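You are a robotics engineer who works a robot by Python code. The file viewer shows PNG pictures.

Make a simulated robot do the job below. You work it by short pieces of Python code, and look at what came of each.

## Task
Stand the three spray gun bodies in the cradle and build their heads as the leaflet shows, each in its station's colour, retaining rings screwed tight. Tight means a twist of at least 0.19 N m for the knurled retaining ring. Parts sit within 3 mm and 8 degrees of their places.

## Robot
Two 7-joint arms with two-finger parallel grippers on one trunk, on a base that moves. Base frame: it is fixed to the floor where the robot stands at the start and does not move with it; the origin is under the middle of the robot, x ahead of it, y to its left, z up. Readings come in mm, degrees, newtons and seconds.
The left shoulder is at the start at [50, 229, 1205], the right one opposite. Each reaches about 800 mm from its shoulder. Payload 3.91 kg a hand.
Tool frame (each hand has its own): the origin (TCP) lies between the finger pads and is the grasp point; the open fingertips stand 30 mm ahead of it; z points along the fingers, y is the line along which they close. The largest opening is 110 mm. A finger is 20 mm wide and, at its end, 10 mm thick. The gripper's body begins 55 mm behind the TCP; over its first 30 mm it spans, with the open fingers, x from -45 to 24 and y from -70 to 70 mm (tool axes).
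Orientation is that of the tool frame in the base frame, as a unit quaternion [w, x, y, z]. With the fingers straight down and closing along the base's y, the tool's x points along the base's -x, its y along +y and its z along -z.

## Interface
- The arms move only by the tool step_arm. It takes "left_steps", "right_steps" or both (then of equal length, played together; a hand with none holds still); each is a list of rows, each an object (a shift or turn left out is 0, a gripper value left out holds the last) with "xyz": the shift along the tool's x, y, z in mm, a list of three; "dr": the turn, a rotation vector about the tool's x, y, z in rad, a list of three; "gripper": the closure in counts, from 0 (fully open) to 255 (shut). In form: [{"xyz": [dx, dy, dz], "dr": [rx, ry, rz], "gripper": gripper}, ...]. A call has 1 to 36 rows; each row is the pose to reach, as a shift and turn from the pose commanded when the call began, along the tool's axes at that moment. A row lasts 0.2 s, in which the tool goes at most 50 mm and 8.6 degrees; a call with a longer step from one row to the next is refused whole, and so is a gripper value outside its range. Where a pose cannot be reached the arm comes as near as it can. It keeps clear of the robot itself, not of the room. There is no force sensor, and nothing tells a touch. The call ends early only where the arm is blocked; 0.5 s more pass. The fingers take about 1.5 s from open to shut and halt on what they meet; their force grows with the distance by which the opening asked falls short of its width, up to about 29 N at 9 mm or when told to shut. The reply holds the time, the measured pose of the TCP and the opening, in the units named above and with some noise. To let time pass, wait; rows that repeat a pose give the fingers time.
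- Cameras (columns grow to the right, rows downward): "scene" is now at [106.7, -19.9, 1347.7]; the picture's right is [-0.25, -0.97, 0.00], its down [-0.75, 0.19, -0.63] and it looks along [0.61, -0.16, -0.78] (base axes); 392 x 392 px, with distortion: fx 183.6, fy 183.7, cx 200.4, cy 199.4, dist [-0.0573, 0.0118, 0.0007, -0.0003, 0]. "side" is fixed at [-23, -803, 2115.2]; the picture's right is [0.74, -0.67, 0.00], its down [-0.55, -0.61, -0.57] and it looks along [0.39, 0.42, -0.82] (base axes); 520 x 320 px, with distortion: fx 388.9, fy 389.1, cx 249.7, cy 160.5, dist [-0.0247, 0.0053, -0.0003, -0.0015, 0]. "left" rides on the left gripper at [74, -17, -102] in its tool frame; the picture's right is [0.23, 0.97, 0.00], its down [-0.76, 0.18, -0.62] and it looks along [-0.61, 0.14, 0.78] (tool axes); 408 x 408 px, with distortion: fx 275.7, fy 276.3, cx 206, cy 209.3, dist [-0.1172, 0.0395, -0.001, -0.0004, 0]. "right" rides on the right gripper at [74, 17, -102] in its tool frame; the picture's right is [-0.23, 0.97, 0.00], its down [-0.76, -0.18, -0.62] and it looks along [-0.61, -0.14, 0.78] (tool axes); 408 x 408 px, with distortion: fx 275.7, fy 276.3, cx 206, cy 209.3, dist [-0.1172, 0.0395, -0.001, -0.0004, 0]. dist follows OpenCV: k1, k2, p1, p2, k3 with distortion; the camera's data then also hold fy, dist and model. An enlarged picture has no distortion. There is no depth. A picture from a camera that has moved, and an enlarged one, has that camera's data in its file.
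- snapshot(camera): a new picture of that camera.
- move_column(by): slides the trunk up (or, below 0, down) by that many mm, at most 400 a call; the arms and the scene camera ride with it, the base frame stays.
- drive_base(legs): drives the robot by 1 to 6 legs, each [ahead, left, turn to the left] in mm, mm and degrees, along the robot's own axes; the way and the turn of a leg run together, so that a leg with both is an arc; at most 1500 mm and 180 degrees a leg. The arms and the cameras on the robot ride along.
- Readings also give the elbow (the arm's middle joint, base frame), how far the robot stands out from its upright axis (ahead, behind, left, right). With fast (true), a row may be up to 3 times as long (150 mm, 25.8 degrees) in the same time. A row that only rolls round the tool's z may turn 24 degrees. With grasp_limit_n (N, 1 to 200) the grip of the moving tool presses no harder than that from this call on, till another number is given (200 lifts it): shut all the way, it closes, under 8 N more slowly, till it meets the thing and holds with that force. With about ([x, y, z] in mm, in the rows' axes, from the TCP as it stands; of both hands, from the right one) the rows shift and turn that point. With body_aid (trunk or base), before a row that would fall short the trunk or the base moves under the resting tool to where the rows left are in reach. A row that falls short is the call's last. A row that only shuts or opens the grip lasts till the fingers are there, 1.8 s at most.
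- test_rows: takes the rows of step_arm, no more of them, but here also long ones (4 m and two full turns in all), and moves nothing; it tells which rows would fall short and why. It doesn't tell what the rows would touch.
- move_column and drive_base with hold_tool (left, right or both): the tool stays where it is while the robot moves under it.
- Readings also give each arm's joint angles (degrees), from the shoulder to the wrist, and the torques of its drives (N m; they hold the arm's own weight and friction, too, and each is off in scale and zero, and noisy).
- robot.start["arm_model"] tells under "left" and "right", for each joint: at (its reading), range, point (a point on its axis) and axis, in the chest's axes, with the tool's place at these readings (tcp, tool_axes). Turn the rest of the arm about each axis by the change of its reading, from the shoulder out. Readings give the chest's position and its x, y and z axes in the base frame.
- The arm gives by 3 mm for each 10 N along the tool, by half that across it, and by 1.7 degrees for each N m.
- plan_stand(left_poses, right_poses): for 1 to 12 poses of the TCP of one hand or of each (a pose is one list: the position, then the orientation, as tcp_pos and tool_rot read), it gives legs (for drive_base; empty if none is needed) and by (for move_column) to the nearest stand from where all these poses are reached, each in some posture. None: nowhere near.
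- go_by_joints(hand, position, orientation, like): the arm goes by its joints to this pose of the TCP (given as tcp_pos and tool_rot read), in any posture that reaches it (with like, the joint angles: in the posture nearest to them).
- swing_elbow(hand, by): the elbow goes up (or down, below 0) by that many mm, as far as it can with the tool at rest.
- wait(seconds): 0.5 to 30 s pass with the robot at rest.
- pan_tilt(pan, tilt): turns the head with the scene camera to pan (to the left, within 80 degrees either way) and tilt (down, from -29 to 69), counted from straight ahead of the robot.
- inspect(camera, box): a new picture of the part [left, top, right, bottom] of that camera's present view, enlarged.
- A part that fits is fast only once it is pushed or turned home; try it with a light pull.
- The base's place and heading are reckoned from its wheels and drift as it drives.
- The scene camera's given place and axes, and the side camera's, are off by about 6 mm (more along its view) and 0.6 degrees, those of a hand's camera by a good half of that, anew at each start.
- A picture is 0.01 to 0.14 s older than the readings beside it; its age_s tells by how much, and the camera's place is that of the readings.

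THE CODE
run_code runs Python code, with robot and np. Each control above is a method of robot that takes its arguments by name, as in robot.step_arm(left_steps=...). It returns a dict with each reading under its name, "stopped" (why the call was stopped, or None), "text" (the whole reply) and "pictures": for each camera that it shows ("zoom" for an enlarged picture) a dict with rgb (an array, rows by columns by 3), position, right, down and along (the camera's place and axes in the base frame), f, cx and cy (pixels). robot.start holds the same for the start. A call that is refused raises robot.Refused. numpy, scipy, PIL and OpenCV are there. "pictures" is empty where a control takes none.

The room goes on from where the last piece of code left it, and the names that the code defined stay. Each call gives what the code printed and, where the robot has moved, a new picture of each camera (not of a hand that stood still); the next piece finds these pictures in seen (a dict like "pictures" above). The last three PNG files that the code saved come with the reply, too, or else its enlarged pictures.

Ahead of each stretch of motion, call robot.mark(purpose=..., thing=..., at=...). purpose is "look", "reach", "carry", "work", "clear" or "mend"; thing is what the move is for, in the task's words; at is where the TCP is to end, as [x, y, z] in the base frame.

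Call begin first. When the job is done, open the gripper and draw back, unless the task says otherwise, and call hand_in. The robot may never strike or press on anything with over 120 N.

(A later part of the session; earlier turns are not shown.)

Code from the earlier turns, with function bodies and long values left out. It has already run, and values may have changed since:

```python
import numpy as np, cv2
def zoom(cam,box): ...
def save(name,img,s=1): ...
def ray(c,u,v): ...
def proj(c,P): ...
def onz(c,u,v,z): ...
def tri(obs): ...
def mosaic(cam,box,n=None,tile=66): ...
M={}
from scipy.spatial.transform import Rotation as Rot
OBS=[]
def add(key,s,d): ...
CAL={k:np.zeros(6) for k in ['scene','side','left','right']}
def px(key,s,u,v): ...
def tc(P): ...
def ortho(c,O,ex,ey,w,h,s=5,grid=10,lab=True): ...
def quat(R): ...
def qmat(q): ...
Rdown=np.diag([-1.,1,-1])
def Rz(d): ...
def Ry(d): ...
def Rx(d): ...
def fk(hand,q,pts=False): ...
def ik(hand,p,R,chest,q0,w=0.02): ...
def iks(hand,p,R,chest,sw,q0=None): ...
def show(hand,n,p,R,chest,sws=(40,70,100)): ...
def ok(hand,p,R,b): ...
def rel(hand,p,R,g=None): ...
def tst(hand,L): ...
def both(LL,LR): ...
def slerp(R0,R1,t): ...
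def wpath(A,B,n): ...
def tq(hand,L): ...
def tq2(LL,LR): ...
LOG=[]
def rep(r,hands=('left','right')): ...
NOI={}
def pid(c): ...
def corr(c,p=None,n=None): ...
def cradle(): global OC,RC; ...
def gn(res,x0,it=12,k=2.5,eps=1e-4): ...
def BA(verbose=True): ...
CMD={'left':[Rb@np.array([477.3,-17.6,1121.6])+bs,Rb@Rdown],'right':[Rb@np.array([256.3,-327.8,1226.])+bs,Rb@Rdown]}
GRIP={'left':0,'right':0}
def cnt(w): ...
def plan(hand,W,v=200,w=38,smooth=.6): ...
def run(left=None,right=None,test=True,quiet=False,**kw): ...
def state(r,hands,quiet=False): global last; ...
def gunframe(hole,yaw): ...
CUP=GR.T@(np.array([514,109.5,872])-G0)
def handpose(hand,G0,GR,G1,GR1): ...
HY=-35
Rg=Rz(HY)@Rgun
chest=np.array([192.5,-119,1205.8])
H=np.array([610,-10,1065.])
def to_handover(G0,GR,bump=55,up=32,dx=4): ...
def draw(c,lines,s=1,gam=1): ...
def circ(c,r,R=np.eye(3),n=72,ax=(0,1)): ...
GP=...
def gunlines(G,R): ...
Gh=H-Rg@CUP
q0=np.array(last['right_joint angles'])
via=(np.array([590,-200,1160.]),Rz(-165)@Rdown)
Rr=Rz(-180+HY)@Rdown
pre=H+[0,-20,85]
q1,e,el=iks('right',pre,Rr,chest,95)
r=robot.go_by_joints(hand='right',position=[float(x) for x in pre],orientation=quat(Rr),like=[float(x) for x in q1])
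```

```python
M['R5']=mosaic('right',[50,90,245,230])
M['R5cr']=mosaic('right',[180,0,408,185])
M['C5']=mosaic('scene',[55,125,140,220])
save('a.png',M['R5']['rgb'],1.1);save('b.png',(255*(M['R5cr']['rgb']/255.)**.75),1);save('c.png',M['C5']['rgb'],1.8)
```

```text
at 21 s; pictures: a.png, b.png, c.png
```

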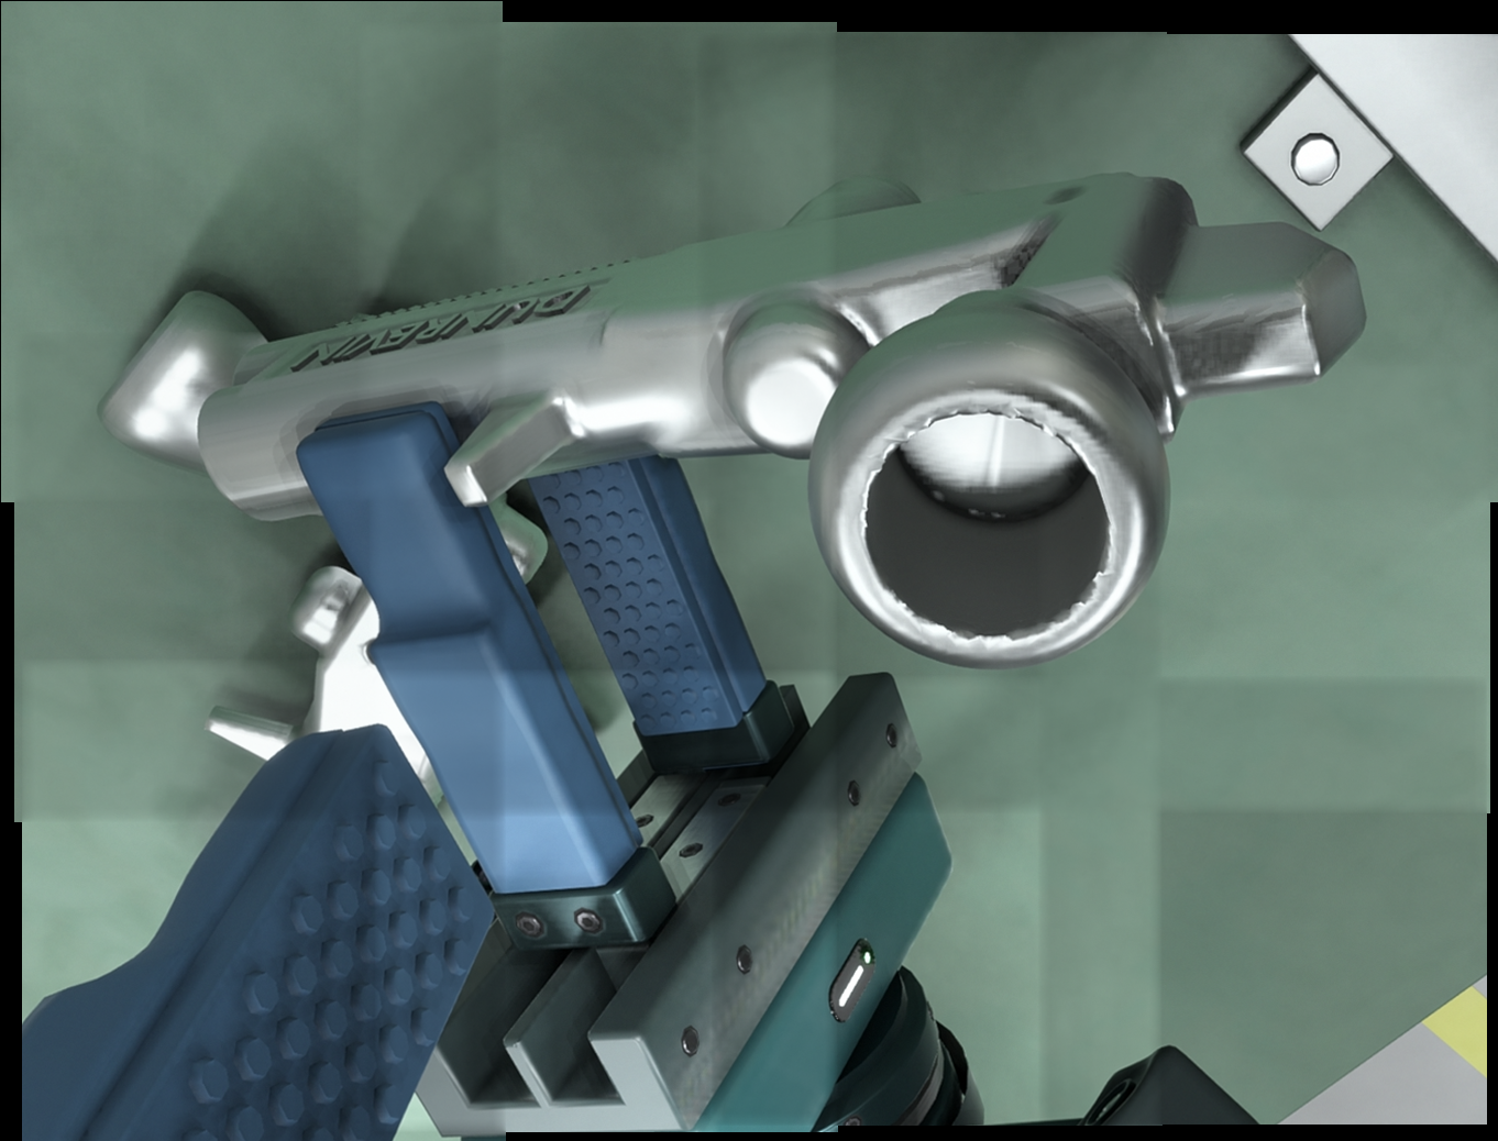

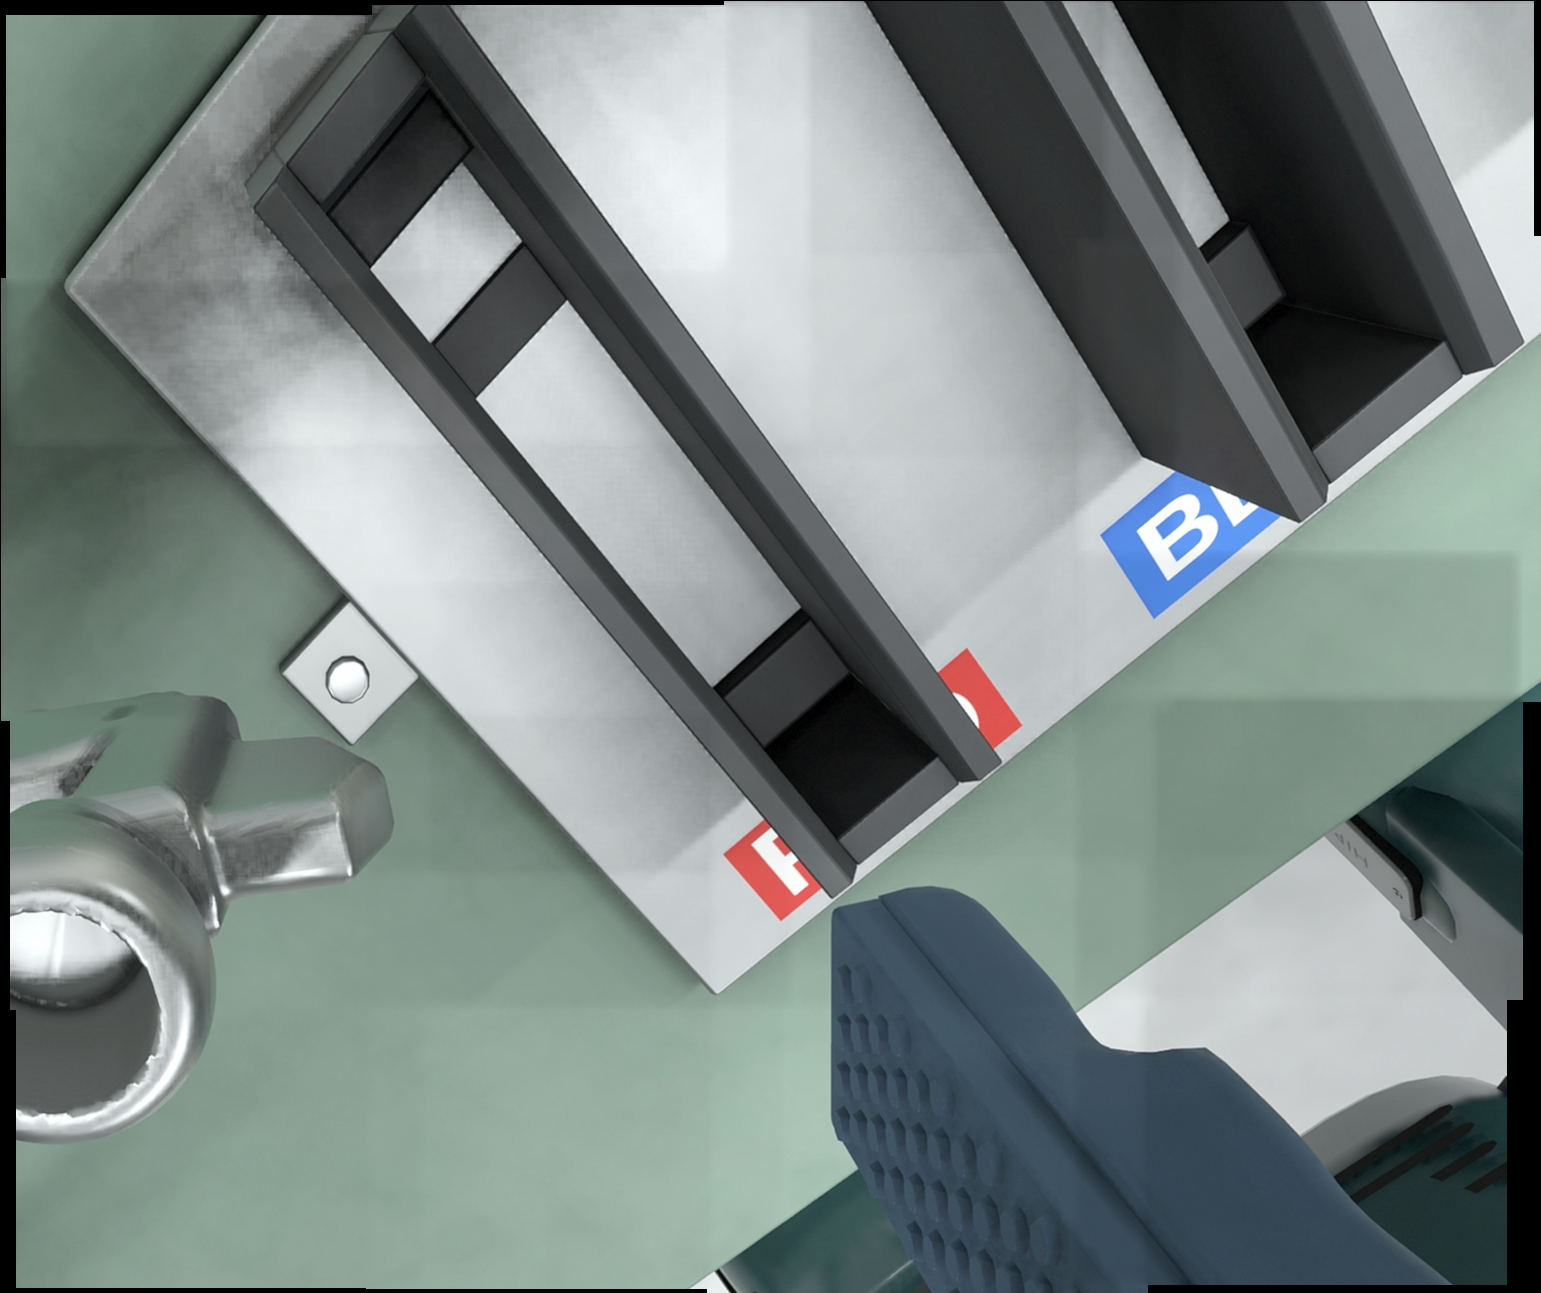

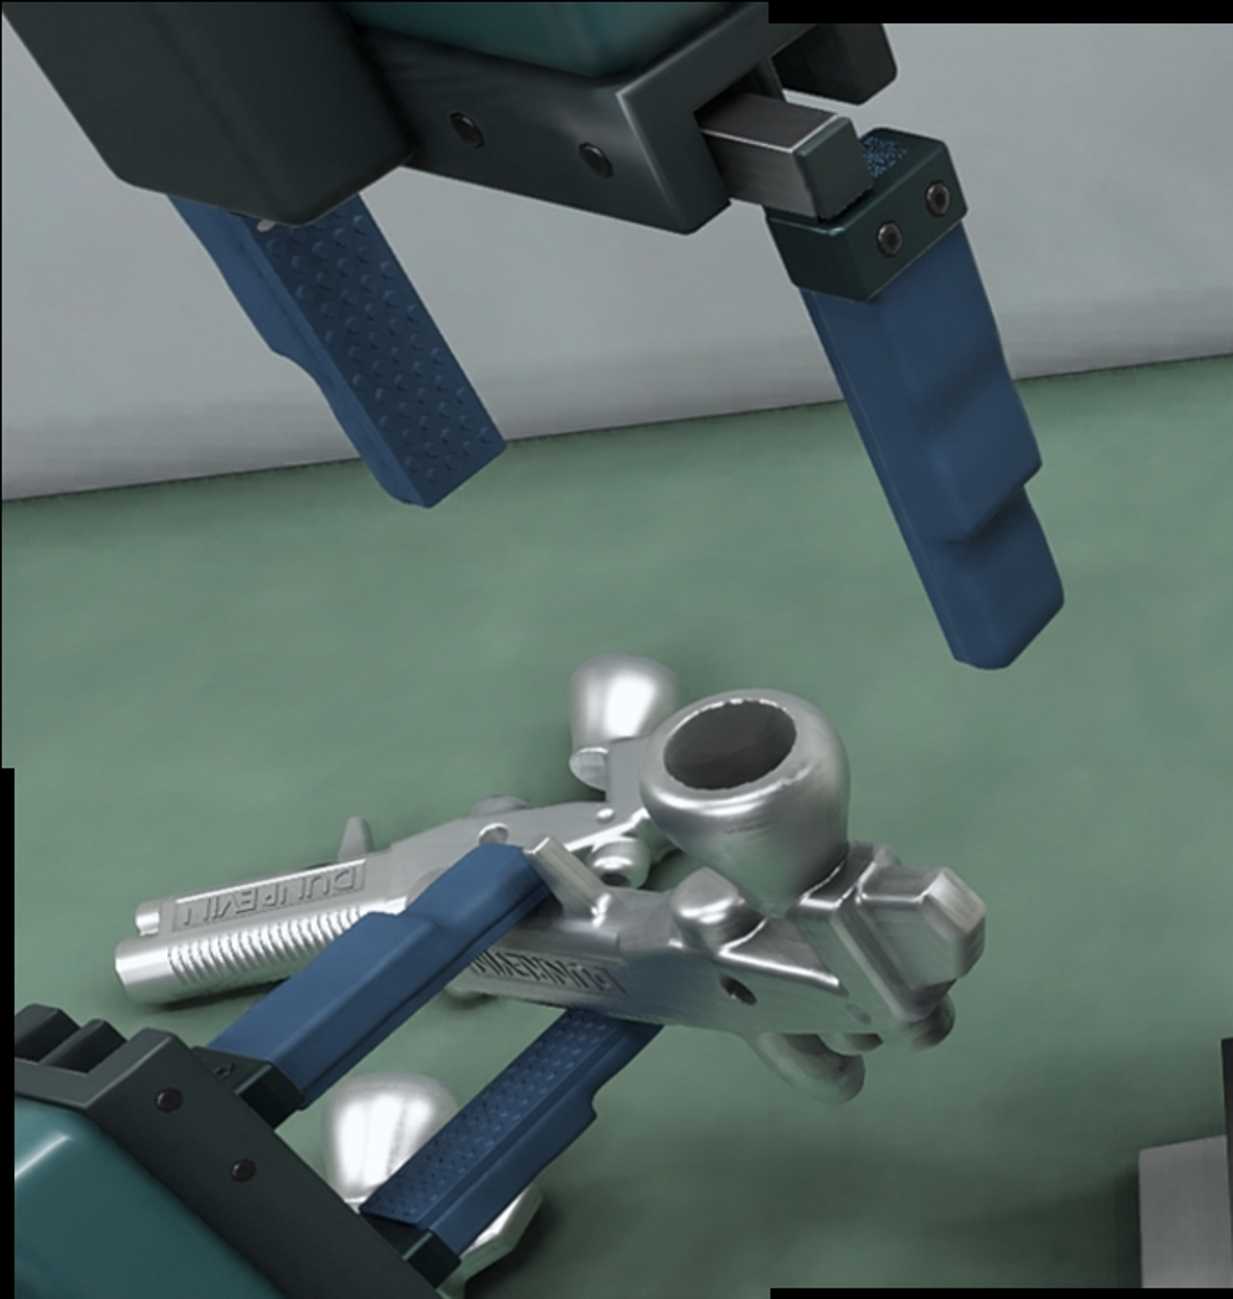

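```python
for k in ['C1cr','C4ho','C5','S4ho','R5']: print(k,M[k]['position'],M[k]['along'].tolist())
def campose(h):
    z=zoom(h,[170,170,238,238]);z['cam']=h;return z
for h in ['left','right']:
    z=campose(h);p,R=CMD[h]
    print(h,z['position'],R.T@(z['position']-p),(R.T@z['along']).tolist(),(R.T@z['right']).tolist())
for k in ['L2gun','L3gun']: print(k,M[k]['position'])
print('L3',(Rz(90.8)@Rdown).T@(M['L3gun']['position']-[447.5,214.5,888]),'L2',(Rz(90.9)@Rdown).T@(M['L2gun']['position']-[482,165,965]))
print([l['left_tcp_pos'] for l in LOG]);print([l['right_tcp_pos'] for l in LOG])
```

```text
C1cr [ 298.6 -139.3 1347.7] [0.6105, -0.1598, -0.7757]
C4ho [ 298.9 -139.3 1347.2] [0.6107, -0.16, -0.7756]
C5 [ 299.  -139.3 1346.6] [0.6106, -0.16, -0.7756]
S4ho [ -23.  -802.9 2115.2] [0.385, 0.424, -0.8197]
R5 [ 660.3  -87.6 1251.9] [-0.4125, 0.4679, -0.7816]
left [ 521.    76.7 1020.8] [  75.09  -17.87 -101.23] [-0.6081838855704081, 0.14276979935720321, 0.780844930651397] [0.22513527733149616, 0.9743089813831287, -0.0028010171439864636]
right [ 660.3  -87.6 1251.9] [  74.24   18.33 -101.9 ] [-0.6062766328378636, -0.14668096152801283, 0.7816] [-0.2314285992860856, 0.9728865316327905, 0.003]
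L2gun [ 498.3   90.8 1066.5]
L3gun [463.7 139.5 989.4]
L3 [  75.22  -15.15 -101.4 ] L2 [  74.45  -15.13 -101.5 ]
[[668.7, -138.1, 1120.0], [480.2, 165.0, 964.8], [445.8, 213.6, 888.0], [641.9, 76.9, 980.0], [642.0, 77.0, 979.8]]
[[447.3, -449.6, 1226.3], [447.4, -449.7, 1226.4], [447.4, -449.7, 1226.4], [447.6, -449.6, 1226.4], [609.8, -28.5, 1149.2]]
at 21 s; pictures: 386_zoom.png, 387_zoom.png
```

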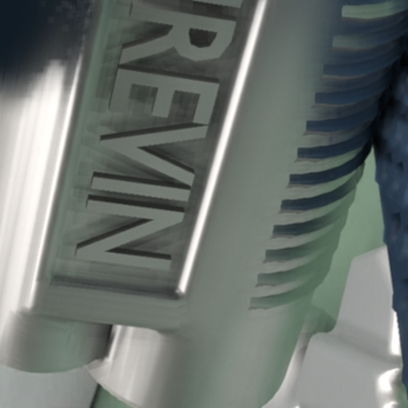

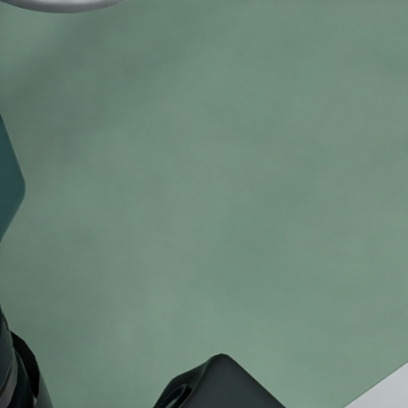

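```python
add('R5cr',1,dict(rtfl=(254,209),rtnl=(835,898),rtnr=(1001,761),btnl=(1300,523),btnr=(1524,341),bbnl=(1142,455),Rfl=(724,854),Rnl=(781,920),Rfr=(967,648),Rnr=(1022,726),Bfl=(1101,535),Bnl=(1154,619),scl=(347,679),i_fwR=(424,75),i_nwL=(838,838),i_nwR=(940,757)))
add('R5',1.1,dict(h_mouth=(987,524),h_spike=(465,482),h_s1=(690,1040),h_s2=(744,958),h_s3=(853,793),h_s4=(892,735),scl=(1315,159)))
add('C5',1.8,dict(h_mouth=(730,745),h_spike=(541,845),h_s1=(169,1099),h_s2=(242,1170),g3hole=(494,833),g3dimple=(605,815)))
add('C4ho',2.5,dict(h_mouth=(835,346),h_spike=(571,485),h_s1=(54,838),h_s2=(157,937),g3dimple=(659,440)))
add('S4ho',2.5,dict(h_mouth=(711,347),h_spike=(675,286),h_s1=(337,269),h_s2=(339,337),h_s3=(344,497),h_s4=(346,563),g3hole=(898,194),g3dimple=(978,250)))
OBS=[o for o in OBS if not(o[0]=='C1gun' and o[1] in('g1lab3','g1spike')) and o[1] not in('Pnl','Pnr','Pfl','Pfr')]
PT=BA();cradle()
for n in PT:
    if n[:2] in('h_','g3','g2') or n in('Tnl','Rnl'): print(n,PT[n])
MOUNT={'right':np.array([74,17,-102.]),'left':np.array([74,-17,-102.])}
def intool(key):
    """the view with its pose in the tool frame (nominal mount plus the fitted correction)"""
    c=dict(M[key]);h=c['cam'];s=robot.start['pictures'][h];R=qmat(robot.start[h+'_tool_rot'])
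    for k in ['right','down','along']: c[k]=Rdown.T@s[k]
    c['position']=MOUNT[h]
    return corr(c,n=np.zeros(6))
def onplane(c,u,v,n,d):
    r=ray(c,u,v);n=np.array(n,float);return c['position']+r*(d-c['position']@n)/(r@n)
for key,s,u,v,y in [('R5cr',1,833,912,55),('R5cr',1,834,1135,55),('R5',1.1,386,724,-55),('R5',1.1,493,908,-55),('L0cr',1,684,876,-55),('L0cr',1,689,1082,-55),('L2gun',1,842,1083,35),('L2gun',1,765,1257,35)]:
    c=intool(key);uu,vv=(u+.5)/s-.5,(v+.5)/s-.5
    print(key,'on y',onplane(c,uu,vv,[0,1,0],y),'on z30',onplane(c,uu,vv,[0,0,1],30))
```

```text
{'scene': array([ 0.17, -2.26, -8.58, -0.19,  0.3 , -0.15]), 'side': array([ -2.97,  -0.01, -10.18,  -0.09,   0.13,  -0.  ]), 'left': array([ 0.03,  3.18,  1.37, -0.1 ,  0.04,  0.43]), 'right': array([ 1.32, -0.45,  4.11,  0.12,  0.2 ,  0.2 ])} rms 0.5801014109023231
left [ 403.2  -35.9 1223.9] [ 0.28 -0.23 -0.19  0.03  0.09  0.02]
left [ 498.3   90.8 1066.5] [-0.32  0.71  0.06 -0.03 -0.09  0.03]
left [ 594.6 -154.6 1223.3] [ 0.04 -0.11  0.3  -0.02  0.01  0.03]
right [ 181.2 -310.8 1327.7] [-0.69  0.75  0.26 -0.03 -0.07  0.02]
right [ 372.9 -430.6 1328.3] [ 0.37 -0.22 -0.11 -0.04  0.02 -0.06]
right [ 660.3  -87.6 1251.9] [ 0.45 -0.56  0.24  0.1   0.1   0.09]
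scene [ 106.7  -19.9 1347.7] [ 0.37 -0.37  0.09  0.02  0.09  0.08]
scene [ 298.6 -139.3 1347.7] [-0.31  0.06 -0.13 -0.01  0.01 -0.01]
scene [ 298.9 -139.3 1347.2] [-0.1   0.1   0.03 -0.   -0.04 -0.03]
scene [ 299.  -139.3 1346.6] [ 0.06  0.17 -0.06 -0.02 -0.05 -0.05]
side [ -23.  -803.  2115.2] [-0.07 -0.02 -0.04  0.   -0.   -0.  ]
side [ -23.  -802.9 2115.2] [ 0.06  0.02  0.01 -0.    0.    0.  ]
[-2.25 -2.3 ] [473.29 -91.15 865.71]
Rnl [443.31 -57.89 865.63]
Tnl [ 434.19 -406.78  868.39]
g2dimple [651.66 158.93 877.32]
g2hole [648.53 193.44 876.83]
g3dimple [822.37 115.6  876.96]
g3hole [821.1  149.4  877.07]
h_mouth [ 614.82  -12.92 1077.07]
h_s1 [ 585.56  103.36 1038.01]
h_s2 [ 581.72  100.67 1017.52]
h_s3 [572.59  93.56 968.67]
h_s4 [568.62  90.67 948.09]
h_spike [ 656.76   52.46 1021.16]
R5cr on y [ 7.52 55.   27.6 ] on z30 [ 6.3  55.71 30.  ]
R5cr on y [-13.34  55.    27.21] on z30 [-15.23  55.83  30.  ]
R5 on y [ 12.9  -55.    17.71] on z30 [  6.69 -62.7   30.  ]
R5 on y [ -5.02 -55.    17.52] on z30 [-13.26 -62.83  30.  ]
L0cr on y [ 10.98 -55.    19.33] on z30 [  5.77 -58.38  30.  ]
L0cr on y [ -7.03 -55.    19.09] on z30 [-13.98 -58.47  30.  ]
L2gun on y [ 8.46 35.   24.13] on z30 [ 5.58 37.37 30.  ]
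L2gun on y [-10.92  35.    24.53] on z30 [-14.42  37.2   30.  ]
at 21 s; pictures: none, as the robot has not moved
```

```python
def tcp_from(c):
    """hand pose from its camera's reported pose"""
    h=c['cam'];s=robot.start['pictures'][h]
    Rm=Rdown.T@np.stack([s['right'],s['down'],s['along']],1)
    Rc=np.stack([c['right'],c['down'],c['along']],1);R=Rc@Rm.T;U,_,Vt=np.linalg.svd(R);R=U@Vt
    return c['position']-R@MOUNT[h],R
p,R=tcp_from(M['R5']);print(p,CMD['right'][0],last['right_tcp_pos'])
for uv in [(430,507),(507,447)]:
    c,u,v=px('C5',1.8,*uv);print(R.T@(onplane(c,u,v,R[:,1],R[:,1]@p-55)-p))
for key,s,u,v,y in [('L0cr',1,684,876,-55),('L3gun',.8,283,775,-17.65),('L0gun2',1.3,632,203,55),('L2gun',1,765,1257,35),('L2gun',1,842,1083,35),('L3gun',.8,632,853,17.65)]:
    c=intool(key);uu,vv=(u+.5)/s-.5,(v+.5)/s-.5
    print(key,y,'z30',onplane(c,uu,vv,[0,0,1],30),'z24',onplane(c,uu,vv,[0,0,1],24))
# left finger in the scene view at the start
for uv in [(337,249),(381,238)]:
    c,u,v=px('C0cr',2,*uv);print(onplane(c,u,v,[0,1,0],-17.6-55-4)-[477.3,-17.6,1121.6])
```

```text
[ 610.05  -30.7  1149.89] [ 610.  -30. 1150.] [609.8, -28.5, 1149.2]
[-10.56 -55.    22.7 ]
[  8.35 -55.    22.84]
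L0cr -55 z30 [  5.77 -58.38  30.  ] z24 [  8.7  -56.48  24.  ]
L3gun -17.65 z30 [  6.04 -19.5   30.  ] z24 [  8.96 -19.35  24.  ]
L0gun2 55 z30 [-13.49  57.72  30.  ] z24 [-9.68 54.38 24.  ]
L2gun 35 z30 [-14.42  37.2   30.  ] z24 [-10.57  34.79  24.  ]
L2gun 35 z30 [ 5.58 37.37 30.  ] z24 [ 8.52 34.95 24.  ]
L3gun 17.65 z30 [ 5.3 20.1 30. ] z24 [ 8.26 18.46 24.  ]
[ -0.77 -59.   -30.21]
[-51.94 -59.     6.97]
at 21 s; pictures: none, as the robot has not moved
```

```python
FOBS=[] # (view, view of that hand's camera at the time, side y, side x, opening, u, v)
def addf(key,s,hk,sy,sx,w,u,v): FOBS.append((key,hk,sy,sx,w,(u+.5)/s-.5,(v+.5)/s-.5))
addf('R5cr',1,'R5cr',1,1,110,833,912);addf('R5cr',1,'R5cr',1,-1,110,834,1135);addf('R5',1.1,'R5',-1,1,110,386,724);addf('R5',1.1,'R5',-1,-1,110,493,908)
addf('L0cr',1,'L0cr',-1,1,109.9,684,876);addf('L0cr',1,'L0cr',-1,-1,109.9,689,1082);addf('L0gun2',1.3,'L0gun2',1,-1,109.9,632,203);addf('L2gun',1,'L2gun',1,1,69.9,842,1083);addf('L2gun',1,'L2gun',1,-1,69.9,765,1257)
addf('C5',1.8,'R5',-1,-1,110,430,507);addf('C5',1.8,'R5',-1,1,110,507,447)
FG=np.array([24.,9.5,0.])  # tip z, half width, face offset
DRIFT=np.zeros(3)
OLD={pid(M[k]) for k in ['L0cr','R0cr','C0cr']}
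SIGN={'left':(.3,.04),'right':(.3,.04),'scene':(.3,.04),'side':(.05,.005)}
def drift(c,d):
    if pid(c) not in OLD and 'old' not in c: return c
    R=Rz(d[2]);e=dict(c);e['old']=1
    e['position']=R@c['position']+[d[0],d[1],0]
    for k in('right','down','along'): e[k]=R@c[k]
    return e
_corr0=corr
def corr(c,p=None,n=None,d=None):
    if n is None: n=NOI.get(pid(c),np.zeros(6))
    return _corr0(drift(c,DRIFT if d is None else d),p,n)
def BA(verbose=True,sig=.8):
    global FG,DRIFT
    cnt_={}
    for o in OBS: cnt_.setdefault(o[1],set()).add(pid(M[o[0]]))
    names=sorted(n for n in cnt_ if len(cnt_[n])>1)
    P0=np.array([tri([(corr(M[k]),u,v) for k,n,u,v in OBS if n==nm])[0] for nm in names])
    cams=list(CAL); idx={n:i for i,n in enumerate(names)}
    keys=sorted({o[0] for o in OBS if o[1] in idx}); pids=sorted({pid(M[k]) for k in keys}|{pid(M[f[0]]) for f in FOBS})
    G={k:([idx[o[1]] for o in OBS if o[0]==k and o[1] in idx],np.array([o[2:] for o in OBS if o[0]==k and o[1] in idx])) for k in keys}
    flats=[[idx[n] for n in names if n[0] in 'RGB' and len(n)==3]]+[[idx[n] for n in names if n.startswith(pre)] for pre in ['T','seal','brass']]+[[idx[n] for n in names if len(n)==4 and n[0] in 'rbg' and n[1]=='t']]
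    n0=30+6*len(pids);cache={};ci={k:(6*cams.index(M[k]['cam']),30+6*pids.index(pid(M[k]))) for k in set(keys)|{f[0] for f in FOBS}}
    TC={f[1]:tcp_from(M[f[1]]) for f in FOBS}
    def cam(k,x,own=False):
        a,b_=x[ci[k][0]:][:6],(np.zeros(6) if own else x[ci[k][1]:][:6]);d=np.zeros(3) if own else x[27:30];h=(k,(a+b_).tobytes(),d.tobytes())
        if h not in cache: cache[h]=corr(M[k],a,b_,d)
        return cache[h]
    def fres(x):
        r=[]
        for k,hk,sy,sx,w,u,v in FOBS:
            p,R=TC[hk];Q=p+R@np.array([sx*x[25],sy*(w/2+x[26]),x[24]])
            r.append((proj(cam(k,x,M[k]['cam']==M[hk]['cam']),Q)[0]-[u,v])/2.5)
        return np.concatenate(r)
    def res(x):
        P=x[n0:].reshape(-1,3);r=[]
        for k in keys: r.append((proj(cam(k,x),P[G[k][0]])-G[k][1]).ravel()/sig)
        r.append(fres(x))
        for i,cn in enumerate(cams):
            s=([2.,2,4],.25) if cn in('left','right') else ([4,4,8.],.45)
            r.append(x[6*i:6*i+3]/s[0]);r.append(x[6*i+3:6*i+6]/s[1])
        r.append((x[24:30]-[27,9.7,0,0,0,0])/[5,.5,1,1.5,1.5,.2])
        for i,p in enumerate(pids):
            s=SIGN[p[0]];r.append(x[30+6*i:][:3]/s[0]);r.append(x[30+6*i+3:][:3]/s[1])
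        for f in flats: r.append((P[f,2]-P[f,2].mean())/0.15)
        return np.concatenate(r)
    x0=np.r_[np.concatenate([CAL[c] for c in cams]),FG,DRIFT,np.concatenate([NOI.get(p,np.zeros(6)) for p in pids]),P0.ravel()]
    x,r,Hh=gn(res,x0,8)
    for i,cn in enumerate(cams): CAL[cn]=x[6*i:6*i+6]
    FG=x[24:27];DRIFT=x[27:30]
    for i,p in enumerate(pids): NOI[p]=x[30+6*i:][:6]
    P=dict(zip(names,x[n0:].reshape(-1,3)))
    if verbose:
        sd=np.sqrt(np.diag(np.linalg.inv(Hh)))
        print(CAL,'rms',np.sqrt(np.mean(r**2)),'fingers',FG,'drift',DRIFT,'\nsd right',sd[18:24],'sd tip',sd[24]);print('finger px',fres(x)*2.5)
        for p in pids: print(p[0],np.array(p[1:]),NOI[p])
        for k,n,u,v in OBS:
            if n in P:
                e=proj(corr(M[k]),P[n])[0]-[u,v]
                if np.linalg.norm(e)>2.5: print('  off',k,n,e)
    return P
def intool(key):
    c=dict(M[key] if isinstance(key,str) else key);h=c['cam'];s=robot.start['pictures'][h]
    for k in ['right','down','along']: c[k]=Rdown.T@s[k]
    c['position']=MOUNT[h]
    return _corr0(c,n=np.zeros(6))
PT=BA();cradle()
for n in PT:
    if n[:2] in('h_','g3','g2') or n in('Tnl','Rnl','rtfl'): print(n,PT[n])
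```

```text
{'scene': array([ 0.11, -1.69, -6.36, -0.2 ,  0.25, -0.2 ]), 'side': array([-2.31, -0.32, -0.52, -0.09,  0.08, -0.05]), 'left': array([ 0.66,  2.31,  1.54, -0.08,  0.19,  0.36]), 'right': array([ 3.49, -1.65,  6.09,  0.11,  0.29,  0.12])} rms 0.6444841254566899 fingers [24.65  9.48  0.71] drift [ 1.39 -1.72 -0.05] 
sd right [0.17 1.06 1.37 0.04 0.05 0.05] sd tip 1.706326053854609
finger px [  0.5   -0.76  -1.34 -13.35   0.62   0.93   2.35   2.21  -0.18  -0.51   0.17   0.92   0.69   7.1   -0.88  -0.48   0.82  -1.27   0.15  -1.28   0.06  -1.67]
left [ 403.2  -35.9 1223.9] [ 0.78 -0.73  0.14  0.04  0.07  0.01]
left [ 498.3   90.8 1066.5] [-0.33  0.4  -0.26 -0.03 -0.03  0.  ]
left [ 594.6 -154.6 1223.3] [-0.32 -0.3   0.14  0.01 -0.03 -0.01]
right [ 181.2 -310.8 1327.7] [-0.32  0.57  0.16 -0.04 -0.05  0.02]
right [ 372.9 -430.6 1328.3] [ 0.02  0.02 -0.06 -0.02  0.   -0.02]
right [ 660.3  -87.6 1251.9] [ 0.03  0.13 -0.12  0.03  0.03  0.03]
scene [ 106.7  -19.9 1347.7] [ 0.09 -0.2  -0.01  0.02  0.04  0.04]
scene [ 298.6 -139.3 1347.7] [-0.14  0.04  0.01 -0.    0.   -0.01]
scene [ 298.9 -139.3 1347.2] [-0.01  0.03  0.02 -0.   -0.01 -0.01]
scene [ 299.  -139.3 1346.6] [ 0.06  0.11 -0.03 -0.02 -0.02 -0.02]
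side [ -23.  -803.  2115.2] [-0.01 -0.   -0.    0.   -0.   -0.  ]
side [ -23.  -802.9 2115.2] [ 0.01  0.    0.   -0.    0.    0.  ]
[-2.17 -2.22] [473.   -91.61 866.86]
Rnl [443.16 -58.6  866.81]
Tnl [ 434.6  -405.02  869.43]
g2dimple [649.67 157.   878.52]
g2hole [646.61 191.33 877.98]
g3dimple [819.33 114.1  878.14]
g3hole [818.06 147.73 878.21]
h_mouth [ 613.3   -13.97 1076.98]
h_s1 [ 584.01  101.4  1038.41]
h_s2 [ 580.21   98.74 1018.08]
h_s3 [571.15  91.8  969.51]
h_s4 [567.21  88.97 949.08]
h_spike [ 654.76   51.04 1021.63]
rtfl [637.37 -79.05 928.09]
at 21 s; pictures: none, as the robot has not moved
```

```python
FOBS=[f for i,f in enumerate(FOBS) if i!=1]
Rr=Rz(-212.8)@Rdown
mo=PT['h_mouth']
P=plan('right',[((mo[0],mo[1],1116),Rr,dict(v=90,g=cnt(58))),((mo[0],mo[1],1081),Rr,dict(v=60))],smooth=.4)
P.append((P[-1][0],P[-1][1],255))
r=run(right=P);state(r,['left'])
def true(h):
    z=robot.snapshot(camera=h)['pictures'][h];z=dict(z,cam=h);p,R=tcp_from(z)
    return p,R
def terr(h):
    p,R=true(h);e=p-CMD[h][0];er=np.degrees(Rot.from_matrix(R@CMD[h][1].T).as_rotvec());print(h,'cam err',e,er);return e,er
terr('right');terr('left')
```

```text
t 24.0 right cmd [ 613.3   -13.97 1081.  ] err [ 1.   -1.53 -0.3 ] [ 0.19 -0.17 -0.33] w 35.2 q [ 99  -4 -88  76 -82  93 114] elb [545.3, -309.8, 1251.2] tq [12.94, 2.58, 5.76, -0.54, 0.37, 0.37, 0.01] chest z 1203.3
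t 24.0 left cmd [641.58  77.01 980.  ] err [ 0.02 -0.61  0.4 ] [ 0.21 -0.2  -0.14] w 35.3 q [  -9   51  -18  122 -138    5  -76] elb [231.4, 347.6, 1004.4] tq [7.85, 10.04, 5.28, 4.22, 0.39, -1.25, 0.64] chest z 1203.3
right cam err [ 0.17 -1.16 -0.83] [ 0.09 -0.24 -0.25]
left cam err [-0.31 -0.98  0.03] [ 0.32 -0.01 -0.19]
at 24 s; pictures: scene, right, side
```

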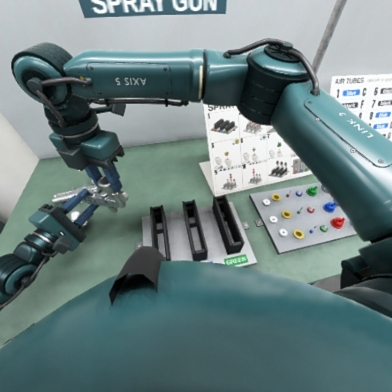

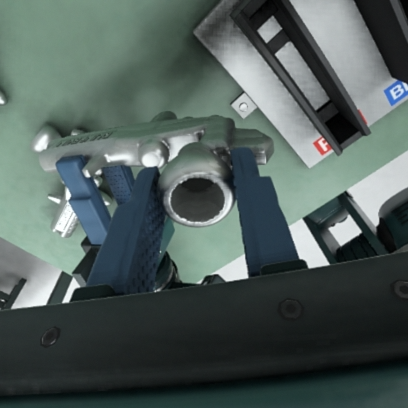

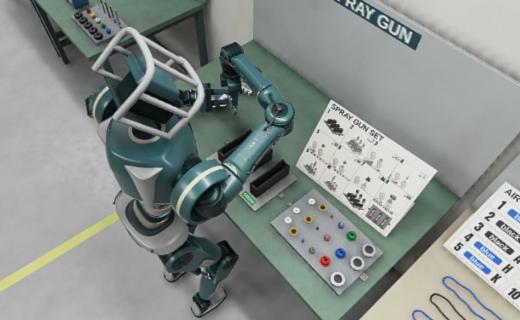

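```python
M['R6']=mosaic('right',[30,100,285,240])
M['C6']=mosaic('scene',[72,165,132,220])
save('a.png',M['R6']['rgb'],.9);save('b.png',M['C6']['rgb'],2.2)
```

```text
at 24 s; pictures: a.png, b.png
```

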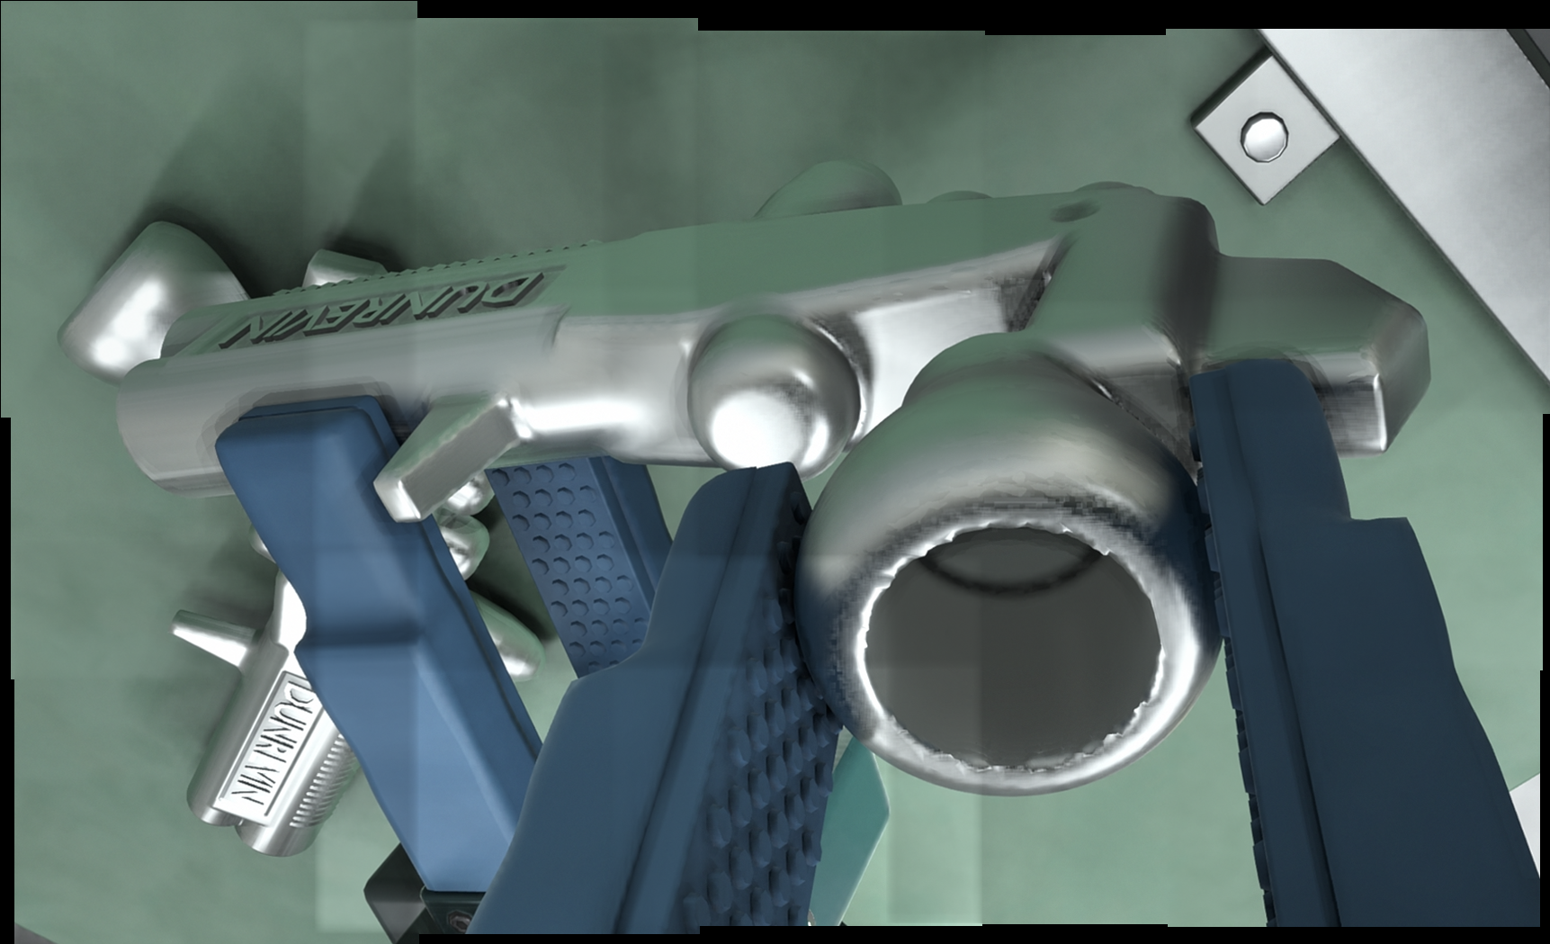

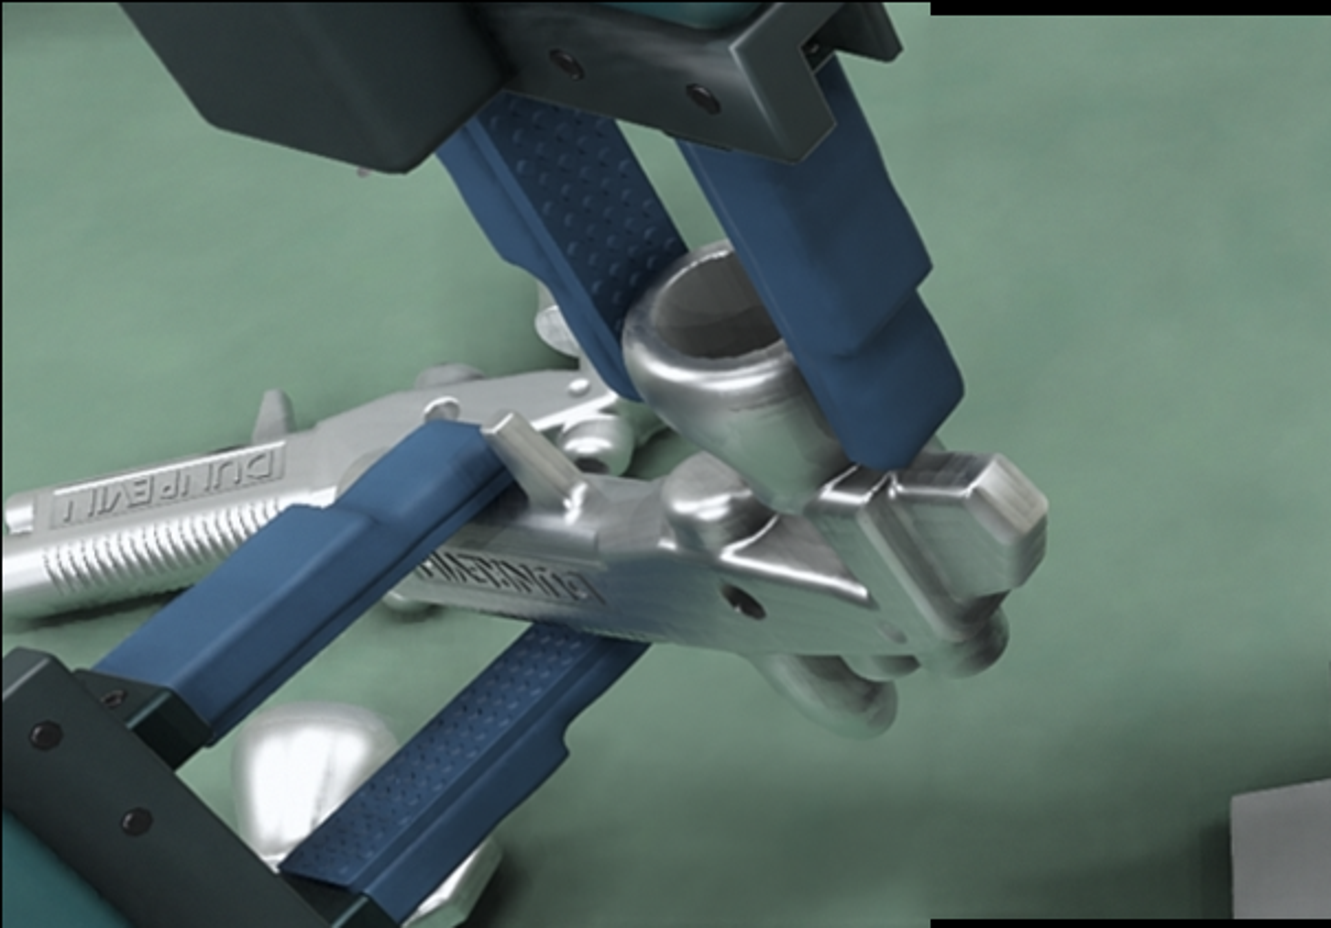

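```python
p,R=CMD['left']
back=p-45*R[:,2]+[0,12,4]
robot.mark(purpose='clear',thing='spray gun body',at=[float(x) for x in back])
P=[(p,R,cnt(70))]
GRIP['left']=cnt(70)
P+=plan('left',[(back,R,dict(v=110))],smooth=.4)
r=run(left=P);state(r,['right']);terr('right')
M['R7']=mosaic('right',[30,100,285,240])
M['C7']=mosaic('scene',[72,165,132,220])
M['L7']=mosaic('left',[120,20,310,240])
save('a.png',M['R7']['rgb'],.9);save('b.png',M['C7']['rgb'],2.2);save('c.png',M['L7']['rgb'],.9)
```

```text
t 26.2 left cmd [604.82 114.77 987.21] err [ 0.38  0.23 -1.01] [-0.18  0.15 -0.28] w 70.2 q [ -24   61   -7  126 -135   -5  -74] elb [199.5, 381.8, 1056.6] tq [4.7, 11.16, 4.62, 3.91, 0.11, -0.88, 0.38] chest z 1203.2
t 26.2 right cmd [ 613.3   -13.97 1081.  ] err [-0.5  -1.53 -0.2 ] [-0.19  0.17 -0.19] w 35.2 q [ 99  -4 -88  76 -82  93 114] elb [546.8, -306.6, 1250.0] tq [14.02, 2.15, 6.46, -1.01, 0.0, -0.11, 0.05] chest z 1203.2
right cam err [-0.73 -1.02 -1.51] [-0.11  0.1  -0.25]
at 26 s; pictures: scene, left, side, a.png, b.png, c.png
```

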